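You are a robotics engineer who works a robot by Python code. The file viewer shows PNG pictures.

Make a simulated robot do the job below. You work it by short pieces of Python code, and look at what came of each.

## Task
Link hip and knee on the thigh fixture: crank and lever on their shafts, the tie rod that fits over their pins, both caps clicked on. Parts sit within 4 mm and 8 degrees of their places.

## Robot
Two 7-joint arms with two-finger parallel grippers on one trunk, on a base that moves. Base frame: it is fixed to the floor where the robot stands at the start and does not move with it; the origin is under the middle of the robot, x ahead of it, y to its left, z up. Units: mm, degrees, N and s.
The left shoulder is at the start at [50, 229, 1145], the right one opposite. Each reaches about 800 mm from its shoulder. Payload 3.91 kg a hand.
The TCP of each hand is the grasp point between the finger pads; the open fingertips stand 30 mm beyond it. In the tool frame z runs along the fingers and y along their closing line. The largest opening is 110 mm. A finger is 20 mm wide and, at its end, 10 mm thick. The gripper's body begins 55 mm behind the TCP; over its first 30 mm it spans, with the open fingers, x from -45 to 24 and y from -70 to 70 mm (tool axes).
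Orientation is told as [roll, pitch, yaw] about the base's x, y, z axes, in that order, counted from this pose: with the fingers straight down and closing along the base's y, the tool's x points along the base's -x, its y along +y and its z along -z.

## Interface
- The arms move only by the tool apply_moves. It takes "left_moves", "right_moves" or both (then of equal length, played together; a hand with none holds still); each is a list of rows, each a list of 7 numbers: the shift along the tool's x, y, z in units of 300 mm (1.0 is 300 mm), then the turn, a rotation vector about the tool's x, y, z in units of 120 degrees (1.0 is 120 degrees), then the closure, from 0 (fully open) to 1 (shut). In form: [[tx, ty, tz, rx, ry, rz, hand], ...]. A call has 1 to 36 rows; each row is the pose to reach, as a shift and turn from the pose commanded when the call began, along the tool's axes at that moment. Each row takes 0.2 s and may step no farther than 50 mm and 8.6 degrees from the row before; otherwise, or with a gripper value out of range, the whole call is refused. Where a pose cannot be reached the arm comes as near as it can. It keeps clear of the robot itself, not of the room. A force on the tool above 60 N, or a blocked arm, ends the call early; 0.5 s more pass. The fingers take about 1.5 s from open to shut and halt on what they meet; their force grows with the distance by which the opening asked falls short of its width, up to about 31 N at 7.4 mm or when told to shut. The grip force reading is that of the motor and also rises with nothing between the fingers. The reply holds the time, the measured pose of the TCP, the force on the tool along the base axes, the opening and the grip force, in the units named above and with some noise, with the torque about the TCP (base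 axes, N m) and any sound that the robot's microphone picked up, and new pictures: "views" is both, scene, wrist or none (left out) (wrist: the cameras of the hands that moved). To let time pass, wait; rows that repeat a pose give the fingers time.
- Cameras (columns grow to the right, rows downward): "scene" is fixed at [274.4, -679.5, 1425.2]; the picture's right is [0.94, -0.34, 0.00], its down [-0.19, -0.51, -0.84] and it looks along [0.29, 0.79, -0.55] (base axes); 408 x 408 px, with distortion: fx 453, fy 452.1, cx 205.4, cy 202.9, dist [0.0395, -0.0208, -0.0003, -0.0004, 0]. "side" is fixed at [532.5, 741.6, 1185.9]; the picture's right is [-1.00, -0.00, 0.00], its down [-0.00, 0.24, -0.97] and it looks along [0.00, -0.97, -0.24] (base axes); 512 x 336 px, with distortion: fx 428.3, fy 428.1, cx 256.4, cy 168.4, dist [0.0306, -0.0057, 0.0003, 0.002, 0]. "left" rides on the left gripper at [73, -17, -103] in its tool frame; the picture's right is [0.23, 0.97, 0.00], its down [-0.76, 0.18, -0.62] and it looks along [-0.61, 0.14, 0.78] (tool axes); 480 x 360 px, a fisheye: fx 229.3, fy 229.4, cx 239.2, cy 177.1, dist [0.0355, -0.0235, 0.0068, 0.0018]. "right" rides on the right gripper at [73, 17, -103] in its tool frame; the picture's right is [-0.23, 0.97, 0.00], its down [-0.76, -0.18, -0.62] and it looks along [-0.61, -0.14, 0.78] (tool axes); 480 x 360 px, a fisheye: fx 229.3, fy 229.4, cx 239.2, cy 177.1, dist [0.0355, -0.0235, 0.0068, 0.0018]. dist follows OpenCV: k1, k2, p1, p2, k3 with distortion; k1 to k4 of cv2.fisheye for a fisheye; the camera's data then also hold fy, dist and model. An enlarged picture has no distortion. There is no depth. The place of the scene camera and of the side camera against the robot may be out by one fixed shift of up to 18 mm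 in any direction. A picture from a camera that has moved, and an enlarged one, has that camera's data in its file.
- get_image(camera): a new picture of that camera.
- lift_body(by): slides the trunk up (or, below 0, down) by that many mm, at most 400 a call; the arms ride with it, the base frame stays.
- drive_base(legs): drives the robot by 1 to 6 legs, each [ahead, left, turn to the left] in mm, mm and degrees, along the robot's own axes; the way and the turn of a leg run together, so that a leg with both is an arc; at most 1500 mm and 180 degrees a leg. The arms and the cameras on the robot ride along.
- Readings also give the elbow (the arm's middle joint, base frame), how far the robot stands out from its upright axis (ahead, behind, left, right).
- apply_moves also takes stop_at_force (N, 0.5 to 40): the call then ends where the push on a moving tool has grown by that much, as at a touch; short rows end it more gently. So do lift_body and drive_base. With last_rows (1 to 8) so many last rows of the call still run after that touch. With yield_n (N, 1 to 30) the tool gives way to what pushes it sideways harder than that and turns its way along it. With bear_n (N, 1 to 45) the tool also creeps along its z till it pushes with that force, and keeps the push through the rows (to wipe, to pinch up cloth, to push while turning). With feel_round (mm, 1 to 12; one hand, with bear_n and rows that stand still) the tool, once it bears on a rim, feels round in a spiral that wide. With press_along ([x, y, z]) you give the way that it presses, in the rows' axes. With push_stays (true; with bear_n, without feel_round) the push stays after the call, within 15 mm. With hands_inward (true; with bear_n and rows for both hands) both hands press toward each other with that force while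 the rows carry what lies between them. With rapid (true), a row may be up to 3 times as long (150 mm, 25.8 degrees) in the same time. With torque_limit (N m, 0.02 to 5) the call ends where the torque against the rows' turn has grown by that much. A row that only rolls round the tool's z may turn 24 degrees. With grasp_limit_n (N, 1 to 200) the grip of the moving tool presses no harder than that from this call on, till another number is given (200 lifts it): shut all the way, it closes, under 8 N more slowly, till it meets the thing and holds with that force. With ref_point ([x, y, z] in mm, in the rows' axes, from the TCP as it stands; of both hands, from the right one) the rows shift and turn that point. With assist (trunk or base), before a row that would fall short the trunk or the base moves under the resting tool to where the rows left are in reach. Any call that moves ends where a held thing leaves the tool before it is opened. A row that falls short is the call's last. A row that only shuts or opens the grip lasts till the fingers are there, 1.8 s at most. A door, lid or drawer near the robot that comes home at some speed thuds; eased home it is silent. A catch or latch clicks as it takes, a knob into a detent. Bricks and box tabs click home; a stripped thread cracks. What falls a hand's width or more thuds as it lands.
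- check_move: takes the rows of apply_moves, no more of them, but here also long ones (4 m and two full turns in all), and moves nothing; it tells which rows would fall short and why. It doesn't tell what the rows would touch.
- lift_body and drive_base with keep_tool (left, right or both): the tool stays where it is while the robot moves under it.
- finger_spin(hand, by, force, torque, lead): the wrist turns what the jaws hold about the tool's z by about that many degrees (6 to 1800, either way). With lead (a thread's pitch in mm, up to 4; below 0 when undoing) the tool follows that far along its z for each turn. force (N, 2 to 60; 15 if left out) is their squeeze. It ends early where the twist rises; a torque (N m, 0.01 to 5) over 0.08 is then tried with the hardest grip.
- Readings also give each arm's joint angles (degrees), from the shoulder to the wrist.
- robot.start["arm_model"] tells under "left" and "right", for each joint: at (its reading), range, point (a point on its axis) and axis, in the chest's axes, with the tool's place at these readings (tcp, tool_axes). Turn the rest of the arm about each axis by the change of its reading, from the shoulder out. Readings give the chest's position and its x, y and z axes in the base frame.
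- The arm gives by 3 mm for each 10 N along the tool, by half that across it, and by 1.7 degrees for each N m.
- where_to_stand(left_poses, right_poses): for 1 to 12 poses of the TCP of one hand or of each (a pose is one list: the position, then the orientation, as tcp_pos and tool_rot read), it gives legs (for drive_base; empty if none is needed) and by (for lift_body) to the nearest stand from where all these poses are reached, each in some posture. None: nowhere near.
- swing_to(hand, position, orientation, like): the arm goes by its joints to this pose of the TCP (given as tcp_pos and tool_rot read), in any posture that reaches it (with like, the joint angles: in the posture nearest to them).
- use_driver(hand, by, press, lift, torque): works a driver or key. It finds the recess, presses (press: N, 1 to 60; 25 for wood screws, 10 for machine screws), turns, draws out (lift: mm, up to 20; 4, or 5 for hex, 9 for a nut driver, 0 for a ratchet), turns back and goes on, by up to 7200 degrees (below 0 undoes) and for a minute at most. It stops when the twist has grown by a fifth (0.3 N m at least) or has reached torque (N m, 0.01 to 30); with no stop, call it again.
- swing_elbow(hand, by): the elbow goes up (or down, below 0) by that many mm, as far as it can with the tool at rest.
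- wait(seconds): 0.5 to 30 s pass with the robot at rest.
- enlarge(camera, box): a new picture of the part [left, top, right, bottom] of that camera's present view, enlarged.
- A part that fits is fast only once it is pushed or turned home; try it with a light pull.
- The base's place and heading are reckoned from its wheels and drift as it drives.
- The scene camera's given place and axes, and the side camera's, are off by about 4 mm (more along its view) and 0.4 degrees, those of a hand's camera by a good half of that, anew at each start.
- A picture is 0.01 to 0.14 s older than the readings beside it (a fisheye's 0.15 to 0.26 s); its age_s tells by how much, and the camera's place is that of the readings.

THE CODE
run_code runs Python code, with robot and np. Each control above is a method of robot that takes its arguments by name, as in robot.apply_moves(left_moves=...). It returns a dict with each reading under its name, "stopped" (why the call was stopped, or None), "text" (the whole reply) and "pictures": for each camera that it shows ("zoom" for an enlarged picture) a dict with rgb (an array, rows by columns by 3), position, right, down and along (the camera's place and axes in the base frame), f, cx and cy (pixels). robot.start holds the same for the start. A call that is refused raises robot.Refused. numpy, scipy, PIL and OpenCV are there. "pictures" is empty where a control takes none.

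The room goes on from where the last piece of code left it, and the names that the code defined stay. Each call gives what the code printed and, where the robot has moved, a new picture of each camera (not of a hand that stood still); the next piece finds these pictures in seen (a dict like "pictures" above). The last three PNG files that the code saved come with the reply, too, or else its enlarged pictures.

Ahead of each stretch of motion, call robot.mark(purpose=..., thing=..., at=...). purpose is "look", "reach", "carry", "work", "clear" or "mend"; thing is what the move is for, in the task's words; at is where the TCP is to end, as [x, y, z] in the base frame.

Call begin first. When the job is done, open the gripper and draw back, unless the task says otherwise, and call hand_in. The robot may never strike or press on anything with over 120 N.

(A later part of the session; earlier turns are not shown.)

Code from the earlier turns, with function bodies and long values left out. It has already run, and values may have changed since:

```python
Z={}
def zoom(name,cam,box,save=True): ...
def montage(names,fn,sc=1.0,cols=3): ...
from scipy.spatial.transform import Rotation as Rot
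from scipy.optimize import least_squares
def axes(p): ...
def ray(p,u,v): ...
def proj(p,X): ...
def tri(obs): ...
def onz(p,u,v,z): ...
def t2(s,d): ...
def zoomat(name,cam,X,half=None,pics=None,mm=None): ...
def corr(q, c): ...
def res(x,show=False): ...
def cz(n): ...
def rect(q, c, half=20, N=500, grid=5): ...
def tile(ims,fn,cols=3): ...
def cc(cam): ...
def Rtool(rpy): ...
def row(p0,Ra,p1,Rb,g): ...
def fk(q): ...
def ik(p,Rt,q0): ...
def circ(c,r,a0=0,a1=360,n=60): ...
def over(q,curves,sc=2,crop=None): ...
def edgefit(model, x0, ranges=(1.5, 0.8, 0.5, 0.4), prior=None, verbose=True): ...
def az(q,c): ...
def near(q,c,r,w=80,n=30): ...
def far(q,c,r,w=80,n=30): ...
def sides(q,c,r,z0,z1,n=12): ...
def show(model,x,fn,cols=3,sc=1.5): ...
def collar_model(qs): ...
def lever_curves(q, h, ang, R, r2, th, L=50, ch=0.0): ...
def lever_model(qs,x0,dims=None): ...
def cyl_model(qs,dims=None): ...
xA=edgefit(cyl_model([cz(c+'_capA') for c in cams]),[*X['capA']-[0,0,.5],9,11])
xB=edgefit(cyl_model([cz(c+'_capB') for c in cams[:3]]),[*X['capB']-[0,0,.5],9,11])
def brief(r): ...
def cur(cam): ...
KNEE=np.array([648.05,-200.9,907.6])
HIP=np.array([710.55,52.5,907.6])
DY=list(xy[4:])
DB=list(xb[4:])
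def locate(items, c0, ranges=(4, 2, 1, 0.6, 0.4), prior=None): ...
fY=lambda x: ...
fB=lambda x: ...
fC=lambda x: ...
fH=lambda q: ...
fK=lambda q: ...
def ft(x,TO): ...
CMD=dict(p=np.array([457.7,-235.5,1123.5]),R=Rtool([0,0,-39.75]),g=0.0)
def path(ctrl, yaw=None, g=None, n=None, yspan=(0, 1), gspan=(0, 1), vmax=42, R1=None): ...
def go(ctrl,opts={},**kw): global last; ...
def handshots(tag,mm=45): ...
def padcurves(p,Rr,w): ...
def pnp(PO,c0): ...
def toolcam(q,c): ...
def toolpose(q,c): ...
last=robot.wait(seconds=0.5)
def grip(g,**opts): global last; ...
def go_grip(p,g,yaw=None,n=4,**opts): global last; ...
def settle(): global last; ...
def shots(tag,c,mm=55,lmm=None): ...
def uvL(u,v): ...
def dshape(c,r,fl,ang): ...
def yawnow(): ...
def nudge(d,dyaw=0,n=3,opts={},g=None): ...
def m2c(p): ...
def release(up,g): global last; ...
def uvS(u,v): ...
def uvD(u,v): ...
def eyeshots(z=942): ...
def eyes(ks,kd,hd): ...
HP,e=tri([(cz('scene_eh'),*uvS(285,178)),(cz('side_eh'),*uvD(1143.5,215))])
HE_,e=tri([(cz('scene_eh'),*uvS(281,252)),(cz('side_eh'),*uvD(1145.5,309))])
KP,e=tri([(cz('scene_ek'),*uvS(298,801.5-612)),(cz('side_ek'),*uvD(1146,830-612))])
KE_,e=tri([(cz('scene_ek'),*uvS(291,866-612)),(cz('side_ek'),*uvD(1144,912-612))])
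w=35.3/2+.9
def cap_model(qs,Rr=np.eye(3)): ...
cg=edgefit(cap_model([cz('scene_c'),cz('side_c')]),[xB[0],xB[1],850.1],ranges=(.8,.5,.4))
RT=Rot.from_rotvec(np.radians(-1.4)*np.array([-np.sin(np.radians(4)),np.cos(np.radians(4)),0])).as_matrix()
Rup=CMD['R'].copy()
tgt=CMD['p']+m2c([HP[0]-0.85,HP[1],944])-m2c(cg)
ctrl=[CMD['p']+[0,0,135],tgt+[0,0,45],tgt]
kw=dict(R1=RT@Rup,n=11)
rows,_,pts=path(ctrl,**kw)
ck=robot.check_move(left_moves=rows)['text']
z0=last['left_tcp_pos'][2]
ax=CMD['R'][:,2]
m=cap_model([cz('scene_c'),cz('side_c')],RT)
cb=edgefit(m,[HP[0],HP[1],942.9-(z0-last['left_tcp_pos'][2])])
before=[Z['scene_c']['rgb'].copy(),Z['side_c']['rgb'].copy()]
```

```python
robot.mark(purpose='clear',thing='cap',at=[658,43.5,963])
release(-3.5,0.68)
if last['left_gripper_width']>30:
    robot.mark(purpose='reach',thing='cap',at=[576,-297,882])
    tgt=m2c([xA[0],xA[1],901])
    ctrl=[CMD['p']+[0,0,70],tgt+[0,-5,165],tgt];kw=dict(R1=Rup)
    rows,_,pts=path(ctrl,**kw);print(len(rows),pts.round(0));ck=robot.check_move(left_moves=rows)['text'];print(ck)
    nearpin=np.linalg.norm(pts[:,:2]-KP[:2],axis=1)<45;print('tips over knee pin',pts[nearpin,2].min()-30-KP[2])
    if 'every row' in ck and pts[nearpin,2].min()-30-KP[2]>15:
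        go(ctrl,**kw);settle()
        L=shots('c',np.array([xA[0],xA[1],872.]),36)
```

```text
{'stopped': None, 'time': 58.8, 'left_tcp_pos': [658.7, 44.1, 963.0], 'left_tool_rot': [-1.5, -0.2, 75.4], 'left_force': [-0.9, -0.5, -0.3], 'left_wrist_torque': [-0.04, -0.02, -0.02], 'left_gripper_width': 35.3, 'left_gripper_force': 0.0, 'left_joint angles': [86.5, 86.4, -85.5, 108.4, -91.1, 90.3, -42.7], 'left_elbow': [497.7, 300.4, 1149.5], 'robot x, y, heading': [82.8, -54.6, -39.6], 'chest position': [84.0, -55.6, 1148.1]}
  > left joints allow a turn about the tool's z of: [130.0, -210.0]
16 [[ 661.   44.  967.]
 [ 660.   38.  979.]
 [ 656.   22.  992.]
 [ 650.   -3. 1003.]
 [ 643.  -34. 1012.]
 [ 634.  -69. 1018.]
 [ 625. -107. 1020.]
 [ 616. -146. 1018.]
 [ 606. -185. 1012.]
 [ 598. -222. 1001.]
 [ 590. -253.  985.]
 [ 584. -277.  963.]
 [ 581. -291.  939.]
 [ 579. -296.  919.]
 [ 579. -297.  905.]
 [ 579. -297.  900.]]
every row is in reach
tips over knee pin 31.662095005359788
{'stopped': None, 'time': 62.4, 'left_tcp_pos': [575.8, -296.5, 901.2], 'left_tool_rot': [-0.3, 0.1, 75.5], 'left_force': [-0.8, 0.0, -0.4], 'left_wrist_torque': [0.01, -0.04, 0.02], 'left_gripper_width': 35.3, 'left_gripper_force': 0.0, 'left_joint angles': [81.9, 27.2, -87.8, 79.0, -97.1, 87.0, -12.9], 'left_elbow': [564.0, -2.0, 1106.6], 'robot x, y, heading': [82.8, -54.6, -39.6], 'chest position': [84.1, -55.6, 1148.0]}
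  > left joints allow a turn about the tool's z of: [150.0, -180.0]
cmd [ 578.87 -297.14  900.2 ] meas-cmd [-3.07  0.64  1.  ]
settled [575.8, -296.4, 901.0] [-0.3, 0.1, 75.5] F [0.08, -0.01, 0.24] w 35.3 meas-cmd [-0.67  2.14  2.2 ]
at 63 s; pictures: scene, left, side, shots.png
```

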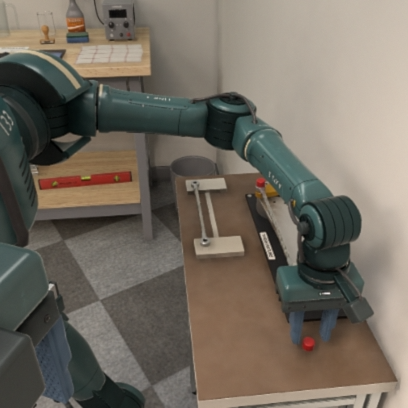

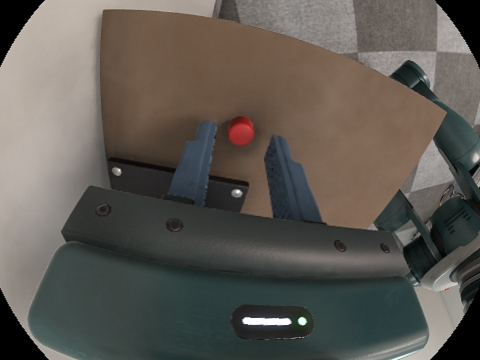

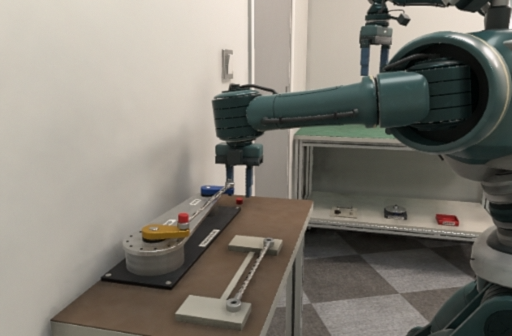

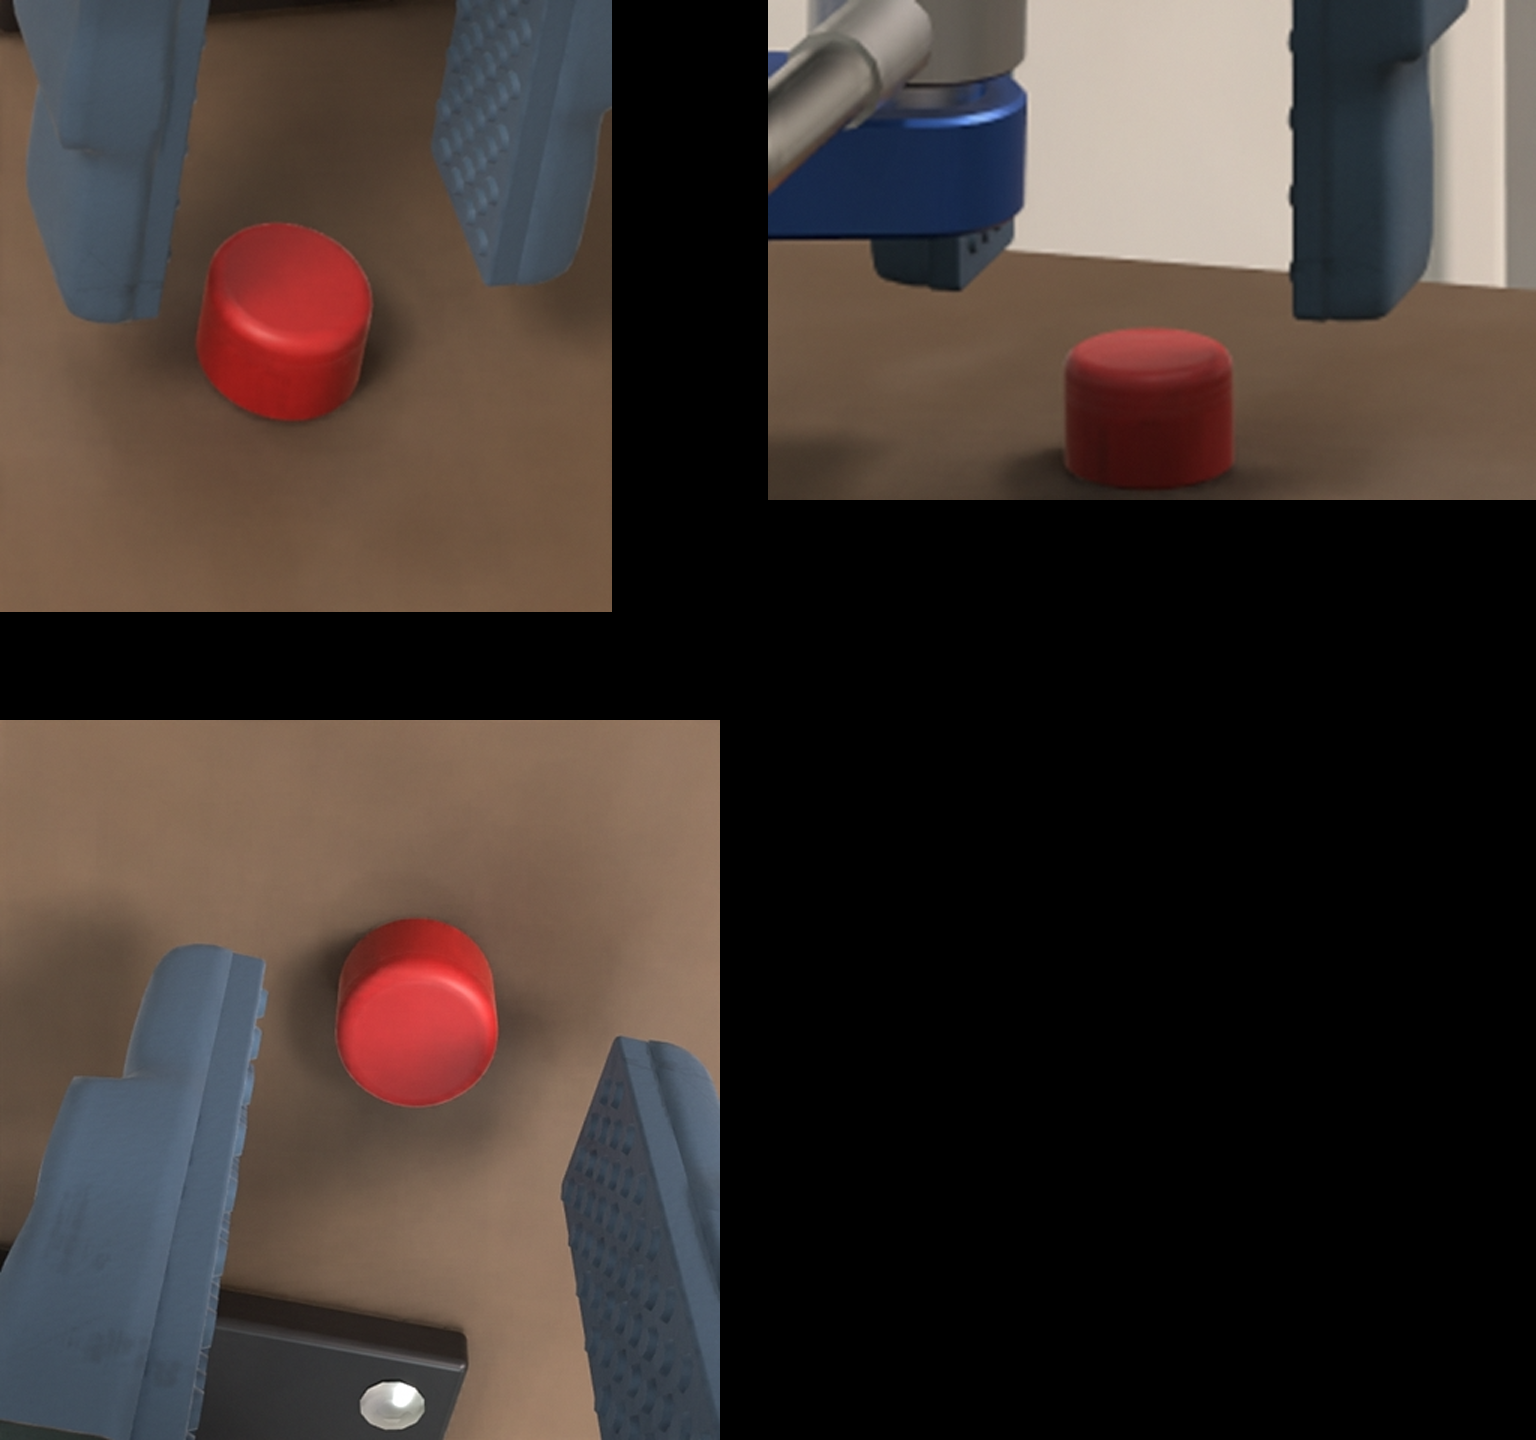

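```python
T_=[(cz('scene_c'),(10,w,30),uvS(158,318)),(cz('scene_c'),(10,-w,30),uvS(488,288)),(cz('side_c'),(-10,-w,30),uvD(961,291)),(cz('side_c'),(10,-w,30),uvD(1013,245)),(cz('side_c'),(-10,w,30),uvD(1294,319))]
s=least_squares(ft,[*xA[:2],902,76],args=(T_,));print(s.x,s.fun)
d=np.r_[xA[:2],882.3]-s.x[:3];print(d)
assert np.abs(d[:2]).max()<3 and np.abs(s.fun).max()<1
go_grip(CMD['p']+d,1.0)
L=shots('c',np.array([xA[0],xA[1],865.]),36)
cg=edgefit(cap_model([cz('scene_c'),cz('side_c')]),[xA[0],xA[1],850.1],ranges=(.8,.5,.4))
assert 16<last['left_gripper_width']<18.5
robot.mark(purpose='carry',thing='cap',at=[593,-206,963])
RT=Rot.from_rotvec(np.radians(-2.0)*np.array([-np.sin(np.radians(4)),np.cos(np.radians(4)),0])).as_matrix()
tgt=CMD['p']+m2c([KP[0]-1.2,KP[1],943.5])-m2c(cg)
ctrl=[CMD['p']+[0,0,130],tgt+[0,0,40],tgt];kw=dict(R1=RT@Rup,n=10)
rows,_,pts=path(ctrl,**kw);print(pts.round(0));ck=robot.check_move(left_moves=rows)['text'];print(ck)
if 'every row' in ck:
    go(ctrl,**kw);settle()
    L=shots('c',KP+[0,0,6],30)
    m=cap_model([cz('scene_c'),cz('side_c')],RT);cb=edgefit(m,[KP[0],KP[1],943.5]);print(cb-KP);tile(show(m,cb,None)+[over(Z['left_c'],[],1.5)],'shots.png',2)
```

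```text
[ 579.21 -295.65  900.63   76.46] [-0.17  0.18 -0.17  0.02 -0.36  0.35 -0.08 -0.49  0.08 -0.03]
[  0.58  -0.45 -18.33]
{'stopped': None, 'time': 64.7, 'left_tcp_pos': [576.6, -299.6, 882.8], 'left_tool_rot': [0.2, -0.2, 75.5], 'left_force': [0.4, -0.6, 0.1], 'left_wrist_torque': [0.0, -0.01, 0.02], 'left_gripper_width': 17.3, 'left_gripper_force': 31.4, 'left_joint angles': [80.2, 26.6, -88.4, 77.4, -97.8, 85.4, -13.7], 'left_elbow': [560.8, 0.7, 1099.6], 'robot x, y, heading': [82.8, -54.6, -39.6], 'chest position': [84.1, -55.6, 1148.0]}
  > left joints allow a turn about the tool's z of: [150.0, -190.0]
meas-cmd [-0.46 -0.61  2.33]
fit [ 579.94 -296.32  850.32] med 0.068 used 0.81
[[ 579. -298.  887.]
 [ 580. -297.  901.]
 [ 580. -294.  922.]
 [ 581. -288.  946.]
 [ 583. -276.  970.]
 [ 587. -257.  989.]
 [ 591. -234.  998.]
 [ 595. -214.  992.]
 [ 596. -207.  980.]
 [ 596. -207.  975.]]
every row is in reach
{'stopped': None, 'time': 67.1, 'left_tcp_pos': [593.6, -208.2, 975.1], 'left_tool_rot': [-1.6, -0.8, 75.5], 'left_force': [-0.1, 0.0, -0.5], 'left_wrist_torque': [-0.02, 0.02, 0.0], 'left_gripper_width': 17.3, 'left_gripper_force': 31.2, 'left_joint angles': [88.6, 44.1, -85.1, 96.3, -92.3, 94.4, -12.7], 'left_elbow': [579.8, 91.9, 1145.1], 'robot x, y, heading': [82.8, -54.6, -39.6], 'chest position': [82.9, -55.6, 1147.7]}
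  > left joints allow a turn about the tool's z of: [160.0, -180.0]
cmd [ 596.05 -206.73  975.04] meas-cmd [-2.45 -1.47  0.06]
settled [593.4, -208.1, 975.1] [-1.6, -0.8, 75.5] F [0.08, -0.21, -0.31] w 17.3 meas-cmd [-0.25  0.03  1.46]
fit [ 597.31 -204.75  943.6 ] med 0.132 used 0.85
[0.51 0.25 3.99]
at 68 s; pictures: scene, left, side, shots.png
```

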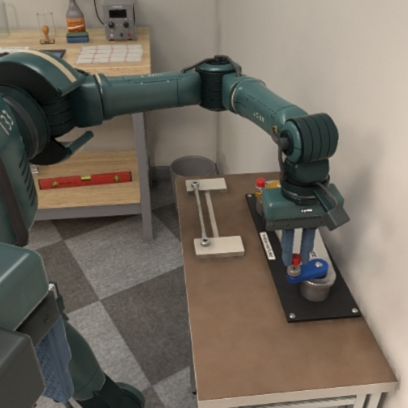

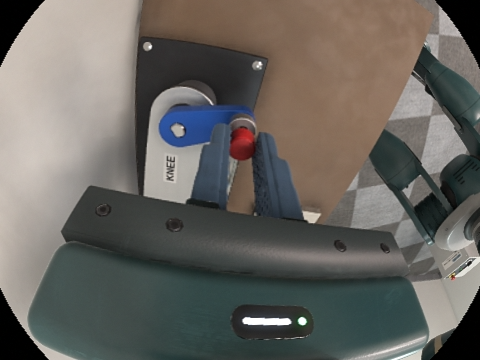

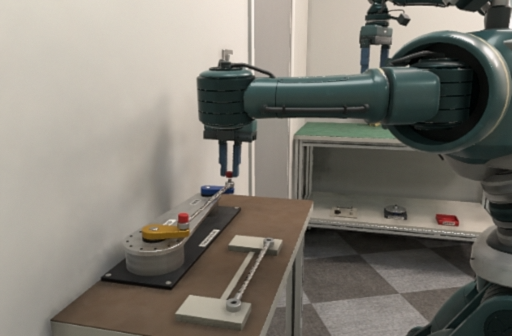

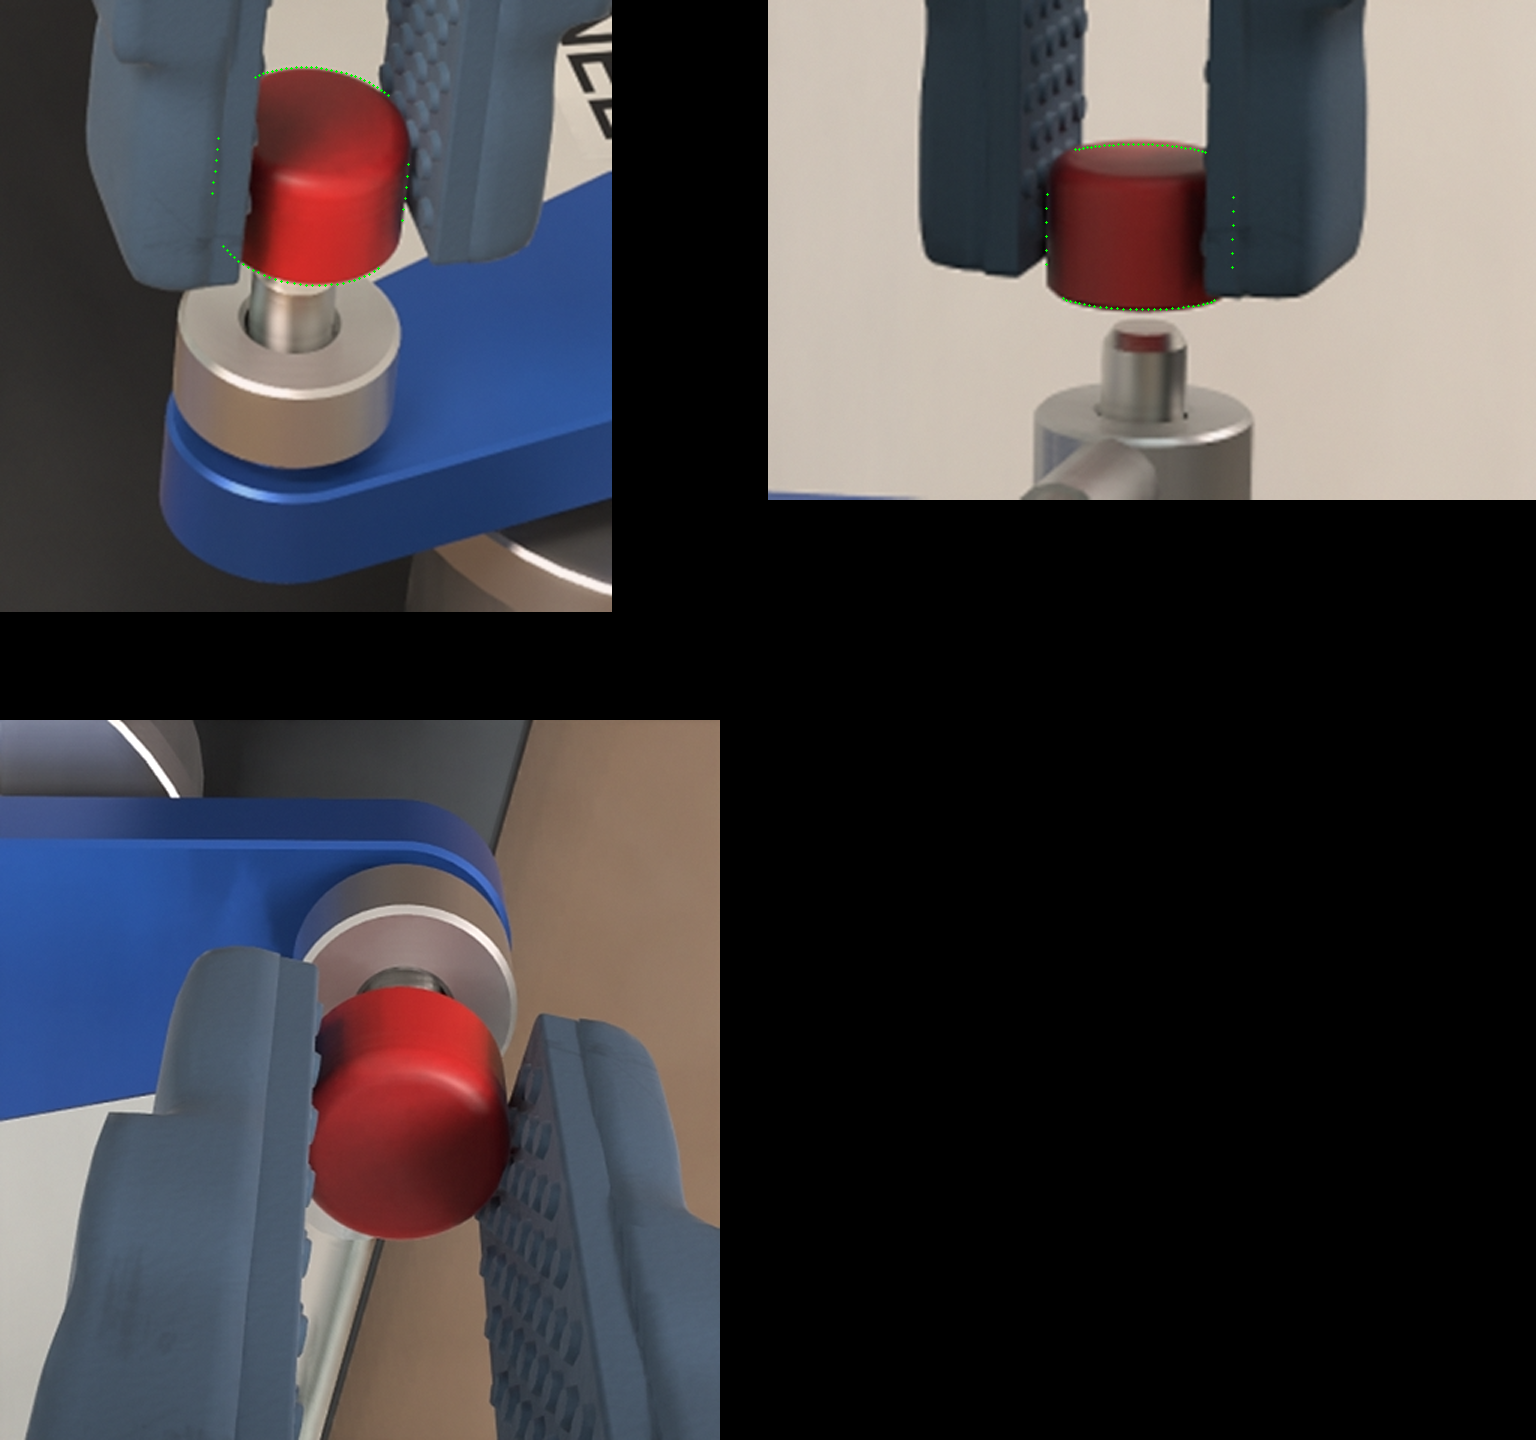

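```python
robot.mark(purpose='work',thing='cap',at=[593.3,-208.3,963])
z0=last['left_tcp_pos'][2];ax=CMD['R'][:,2];c=CMD['p']+[-0.6,-0.25,0]
go([c+ax*0.5,c+ax*2,c+ax*16.6],n=9,opts=dict(stop_at_force=22));print('down',z0-last['left_tcp_pos'][2])
L=shots('c',KP+[0,0,2],30)
m=cap_model([cz('scene_c'),cz('side_c')],RT);cb=edgefit(m,[KP[0],KP[1],943.6-(z0-last['left_tcp_pos'][2])]);print(cb-KP,cb-KE_)
```

```text
{'stopped': None, 'time': 69.6, 'left_tcp_pos': [592.6, -208.1, 964.7], 'left_tool_rot': [-1.9, -0.8, 75.5], 'left_force': [-0.6, 2.4, 9.4], 'left_wrist_torque': [0.07, -0.07, 0.02], 'left_gripper_width': 17.3, 'left_gripper_force': 31.4, 'left_joint angles': [87.3, 44.1, -85.6, 96.5, -93.7, 93.1, -12.5], 'left_elbow': [577.4, 88.1, 1140.1], 'robot x, y, heading': [82.8, -54.6, -39.6], 'chest position': [83.0, -54.6, 1150.0]}
  > left joints allow a turn about the tool's z of: [160.0, -180.0]
  > heard: snap
cmd [ 596.03 -206.94  958.45] meas-cmd [-3.43 -1.16  6.25]
down 10.399999999999977
fit [ 597.07 -205.52  931.82] med 0.074 used 0.83
[ 0.27 -0.51 -7.79] [-0.01 -0.5   0.45]
at 70 s; pictures: scene, left, side, shots.png
```

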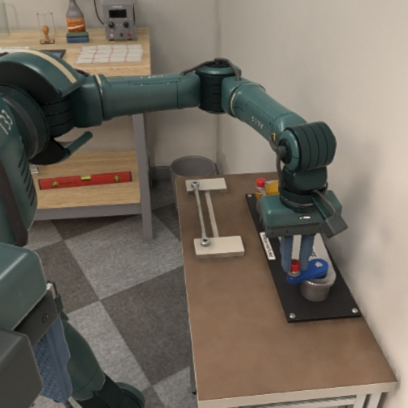

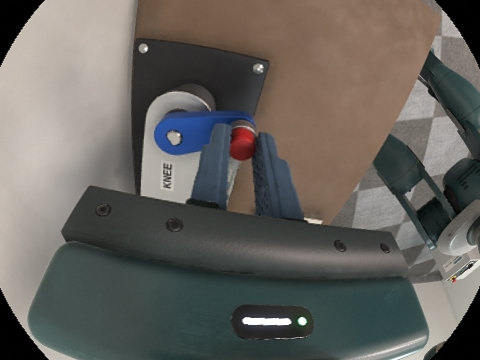

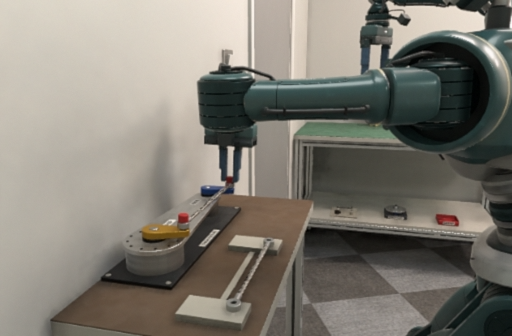

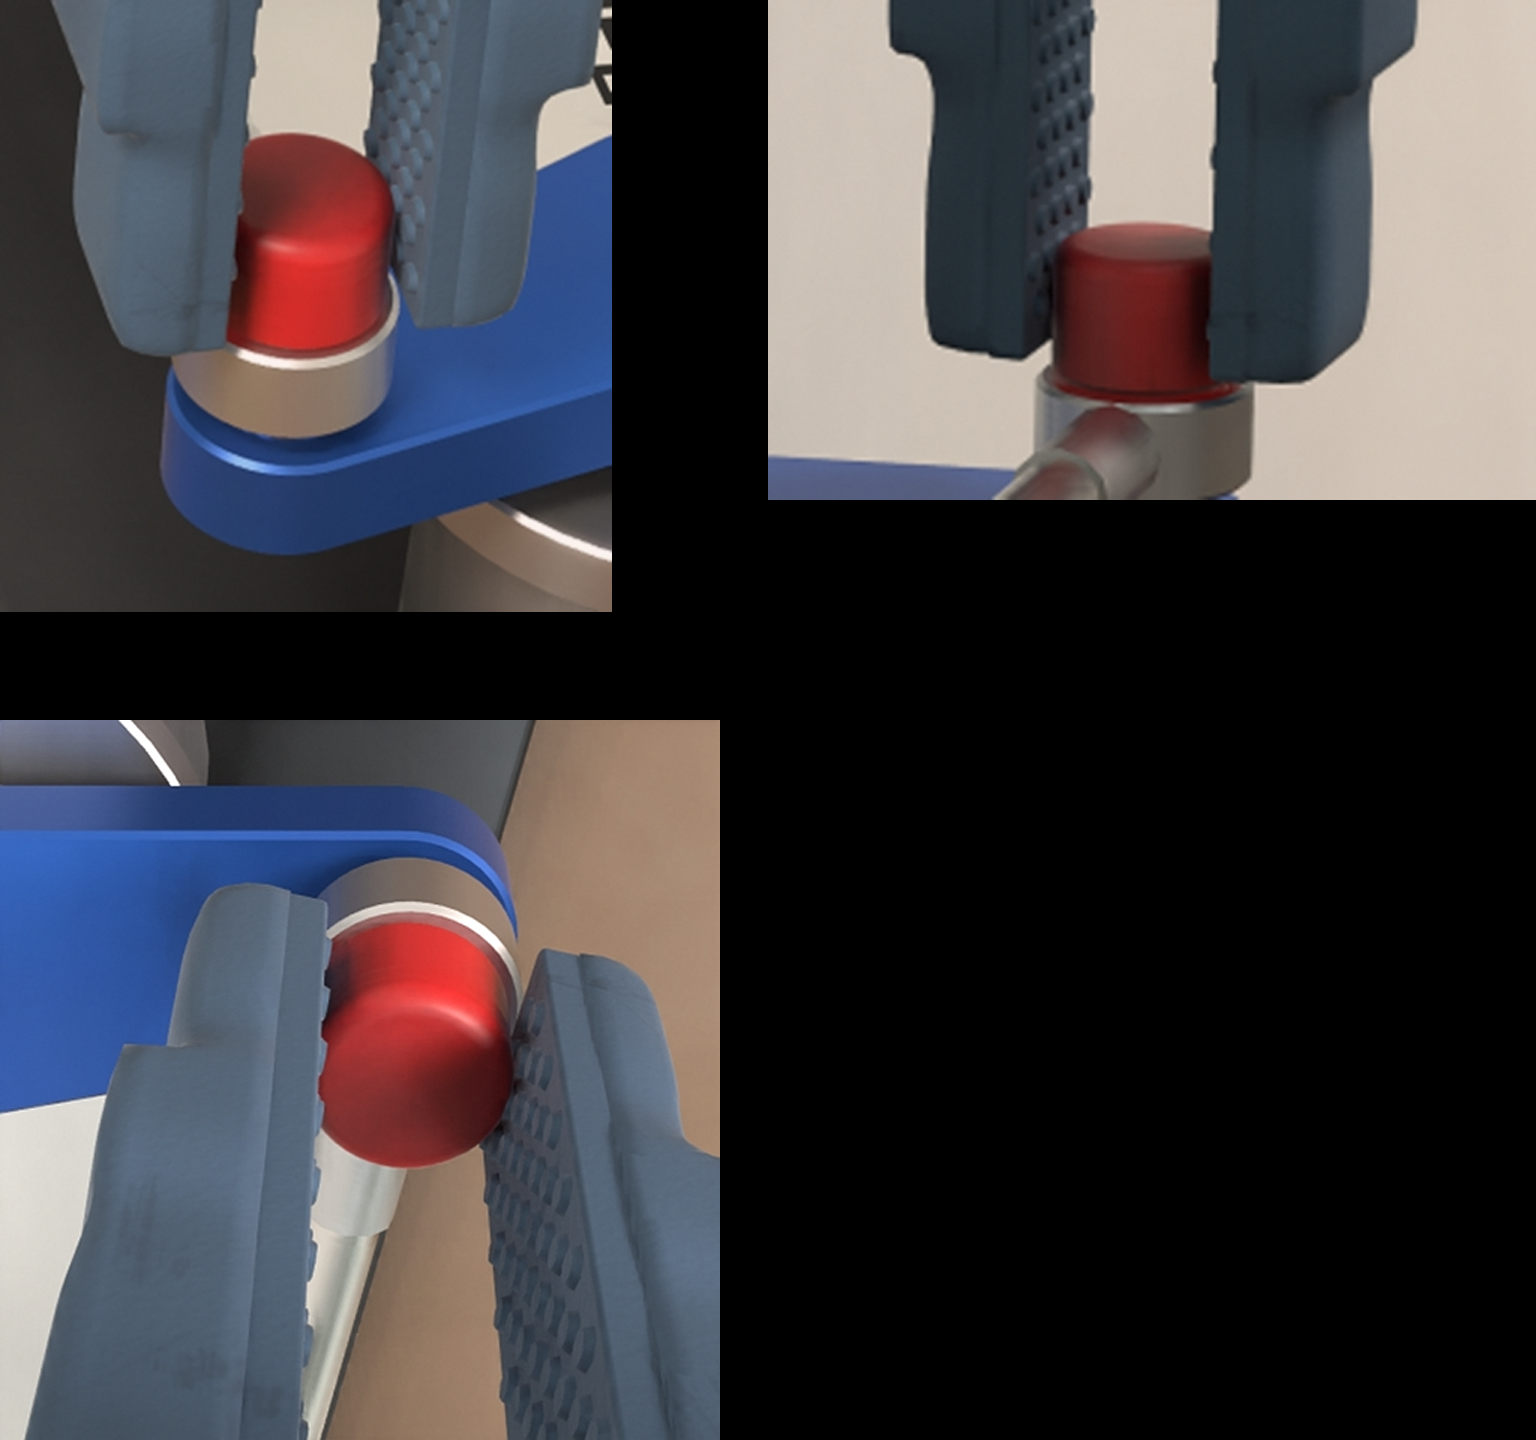

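```python
before=[Z['scene_c']['rgb'].copy(),Z['side_c']['rgb'].copy()]
go([CMD['p']-ax*6.5],n=4,opts={})
L=shots('c',KP+[0,0,2],30)
tile(before+[Z['scene_c']['rgb'],Z['side_c']['rgb']],'shots.png',2)
```

```text
{'stopped': None, 'time': 70.7, 'left_tcp_pos': [593.4, -208.6, 964.0], 'left_tool_rot': [-1.7, -0.9, 75.5], 'left_force': [0.2, 1.2, 0.1], 'left_wrist_torque': [0.05, -0.04, 0.05], 'left_gripper_width': 17.4, 'left_gripper_force': 31.3, 'left_joint angles': [87.5, 44.0, -85.5, 96.3, -93.4, 93.4, -12.5], 'left_elbow': [579.2, 91.6, 1139.8], 'robot x, y, heading': [82.8, -54.6, -39.6], 'chest position': [83.6, -56.1, 1148.7]}
  > left joints allow a turn about the tool's z of: [160.0, -180.0]
cmd [ 595.81 -206.95  964.95] meas-cmd [-2.41 -1.65 -0.95]
at 71 s; pictures: scene, side, shots.png
```

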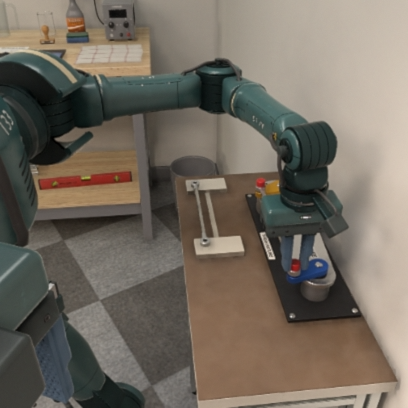

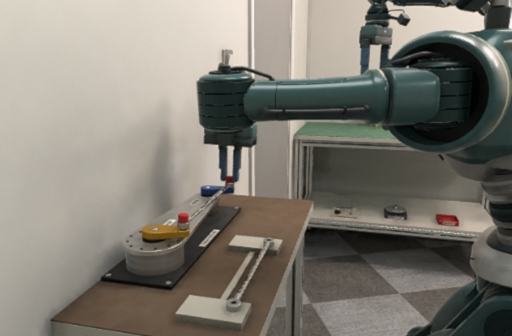

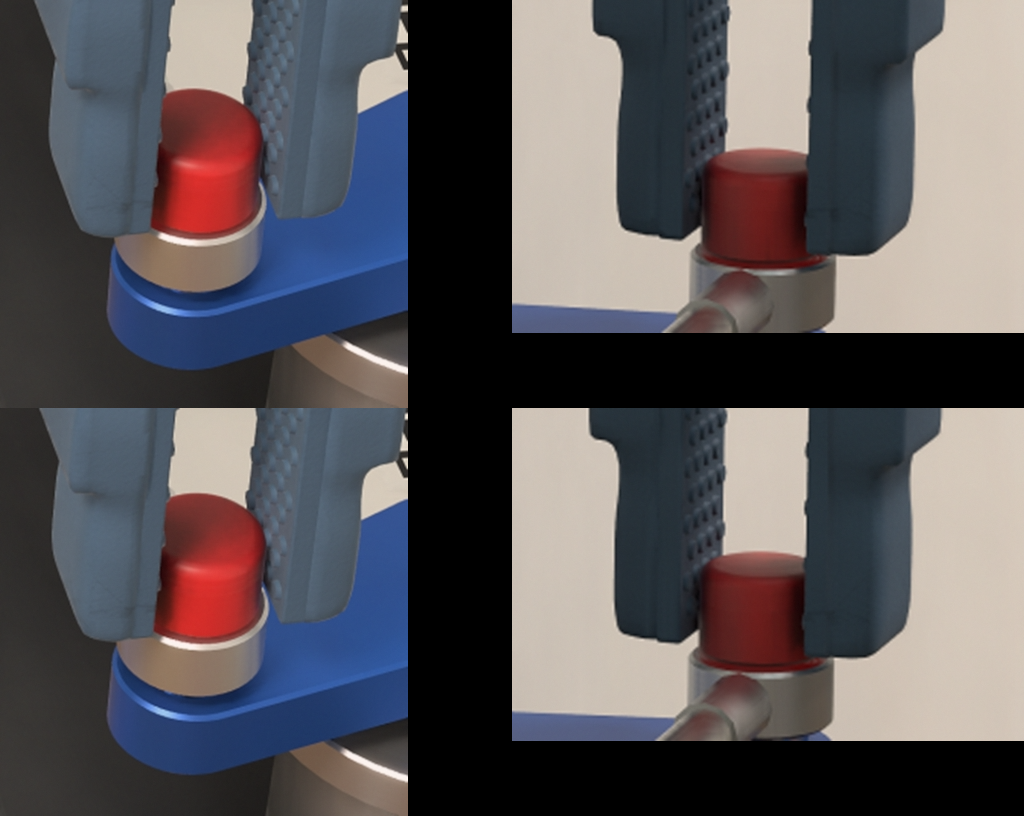

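```python
robot.mark(purpose='clear',thing='cap',at=[465,-170,1100])
release(-2.5,0.65)
assert last['left_gripper_width']>30
tgt=np.array([468,-170,1100.]);ctrl=[CMD['p']+[0,0,110],tgt];kw=dict(R1=Rup,g=0.0,gspan=(0.2,1))
rows,_,pts=path(ctrl,**kw);print(pts.round(0));ck=robot.check_move(left_moves=rows)['text'];print(ck)
if 'every row' in ck:
    go(ctrl,**kw);settle()
    for k,c in(('h',[690,50,924]),('k',[628,-203,924])):
        zoomat('scene_'+k,'scene',np.array(c)+[3,0,-7],mm=52);zoomat('side_'+k,'side',np.array(c)+[0,0,-5],mm=36)
    x0=[*HIP[:2],919.6,184.2];xH=edgefit(lever_model([cz('scene_h'),cz('side_h')],x0,DY),x0)
    x0=[*KNEE[:2],919.5,184.2];xK=edgefit(lever_model([cz('scene_k'),cz('side_k')],x0,DB),x0)
    for k,P in(('h',HP),('k',KP)):
        print(edgefit(cap_model([cz('scene_'+k),cz('side_'+k)],RT),P-[0,0,7.8])-P)
    tile([over(Z[k],[],1.5) for k in['scene_h','side_h','scene_k','side_k']],'a.png',2)
    zoom('d_end','side',[90,170,320,336])
```

```text
{'stopped': None, 'time': 71.5, 'left_tcp_pos': [592.4, -208.9, 963.4], 'left_tool_rot': [-2.0, -0.8, 75.5], 'left_force': [0.2, -0.3, 0.5], 'left_wrist_torque': [0.02, -0.01, 0.02], 'left_gripper_width': 38.2, 'left_gripper_force': 0.1, 'left_joint angles': [87.3, 44.1, -85.6, 96.7, -93.6, 93.1, -12.4], 'left_elbow': [579.4, 88.8, 1139.0], 'robot x, y, heading': [82.7, -54.6, -39.7], 'chest position': [83.5, -56.2, 1148.8]}
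  > left joints allow a turn about the tool's z of: [160.0, -180.0]
[[ 596. -207.  971.]
 [ 593. -206.  995.]
 [ 582. -203. 1027.]
 [ 559. -196. 1057.]
 [ 528. -187. 1079.]
 [ 499. -179. 1092.]
 [ 476. -172. 1098.]
 [ 468. -170. 1100.]]
every row is in reach
{'stopped': None, 'time': 73.6, 'left_tcp_pos': [465.4, -170.9, 1100.3], 'left_tool_rot': [-0.1, -0.2, 75.4], 'left_force': [0.3, -0.3, -0.1], 'left_wrist_torque': [0.0, 0.01, 0.05], 'left_gripper_width': 110.2, 'left_gripper_force': 0.1, 'left_joint angles': [105.5, 44.5, -79.9, 116.4, -70.4, 103.7, 10.5], 'left_elbow': [570.4, 98.3, 1215.5], 'robot x, y, heading': [82.8, -54.6, -39.6], 'chest position': [82.4, -56.1, 1148.3]}
  > left joints allow a turn about the tool's z of: [180.0, -170.0]
cmd [ 468. -170. 1100.] meas-cmd [-2.6 -0.9  0.3]
settled [465.4, -171.1, 1100.5] [0.0, -0.3, 75.5] F [0.4, 0.19, 0.11] w 110.2 meas-cmd [-0.2  0.3  1.9]
fit [710.5   52.56 920.53 187.29] med 0.129 used 0.48
fit [ 648.2  -200.82  920.08  186.73] med 0.058 used 0.45
fit [659.88  48.81 931.07] med 0.04 used 0.46
[ 0.14  0.41 -9.  ]
fit [ 597.47 -204.29  931.28] med 0.09 used 0.84
[ 0.67  0.71 -8.33]
d_end (333, 512, 3) {'position': array([ 532.5,  741.6, 1185.9]), 'right': array([-1., -0.,  0.]), 'down': array([-0.  ,  0.24, -0.97]), 'along': array([ 0.  , -0.97, -0.24]), 'f': 862.1, 'cx': 359.1, 'cy': -3.2, 'age_s': 0.026}
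at 74 s; pictures: scene, left, side, a.png, d_end.png
```

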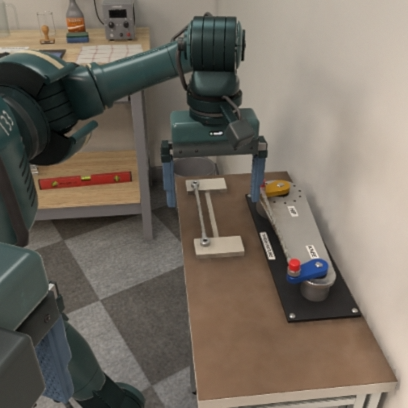

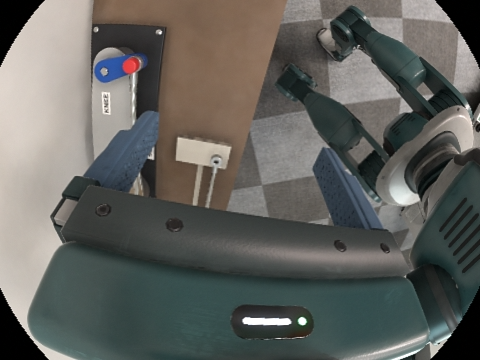

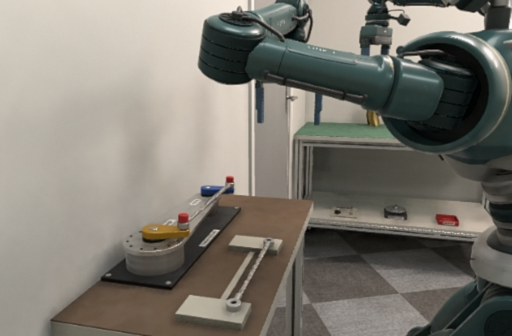

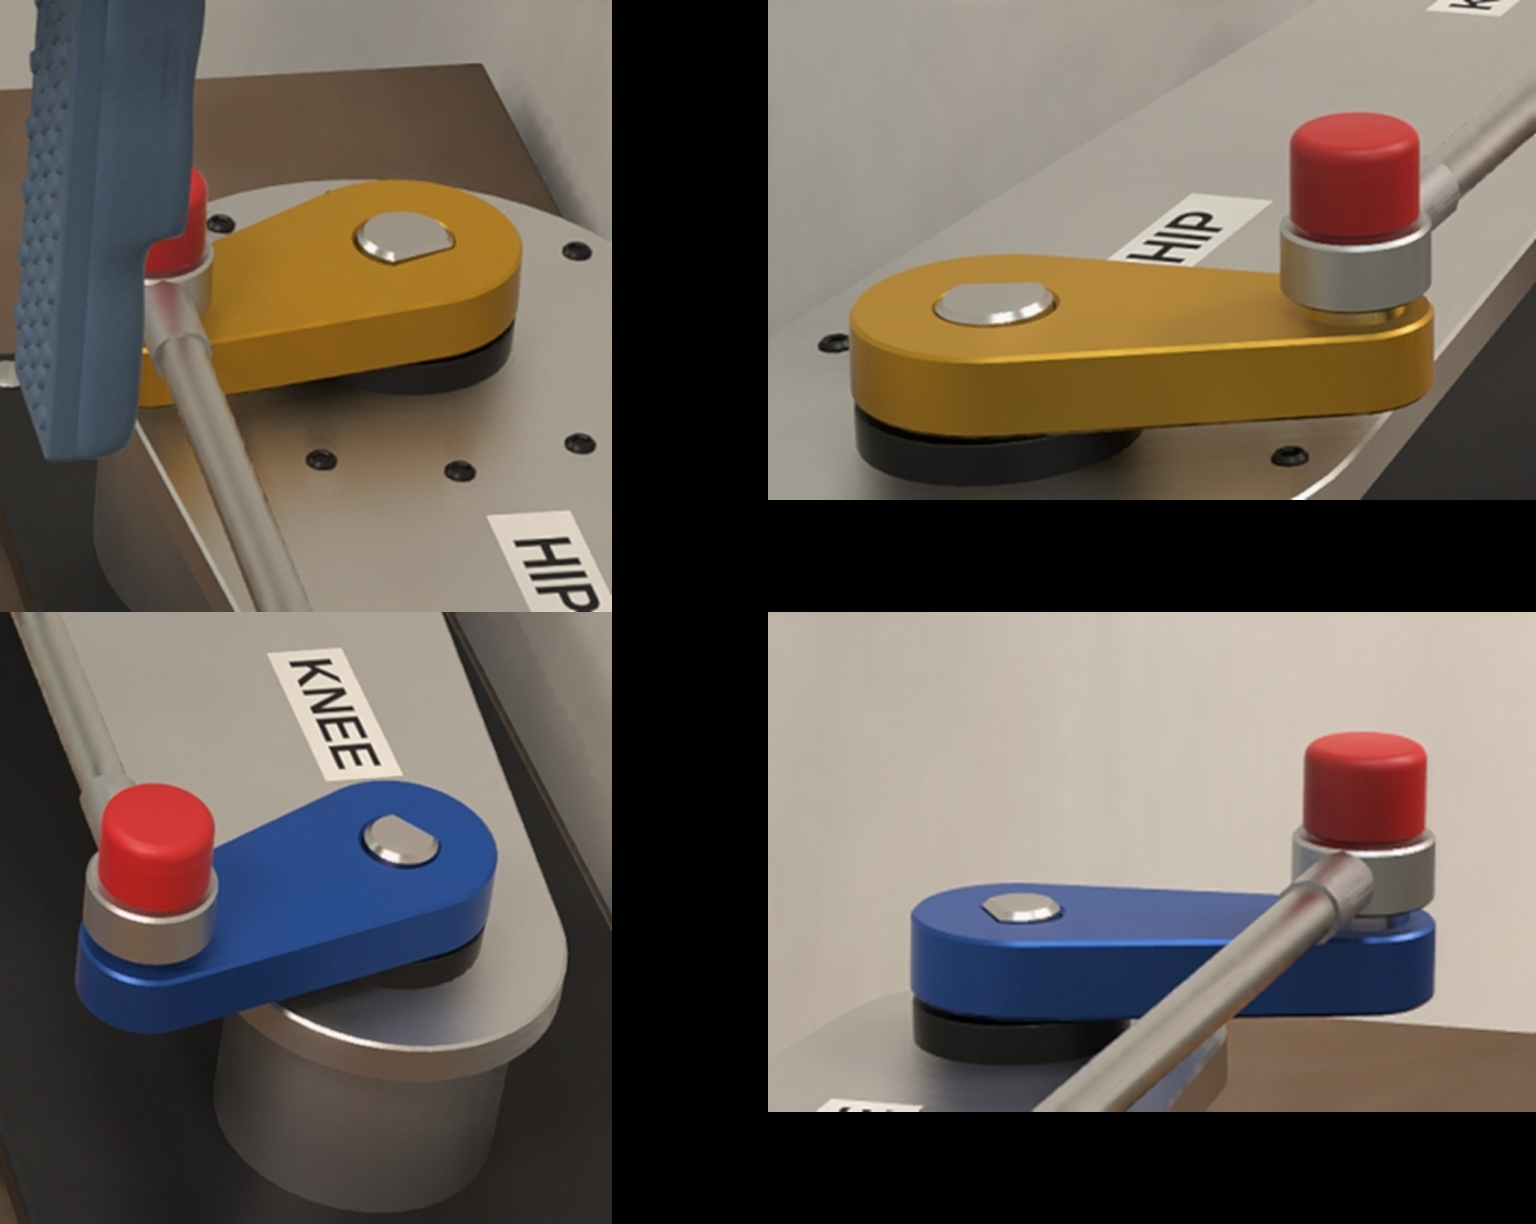

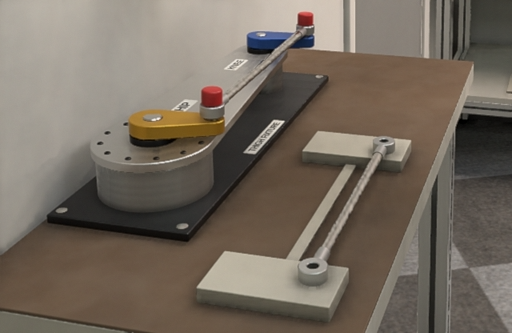

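Request:
hand_in()

```text
Handed in.
```

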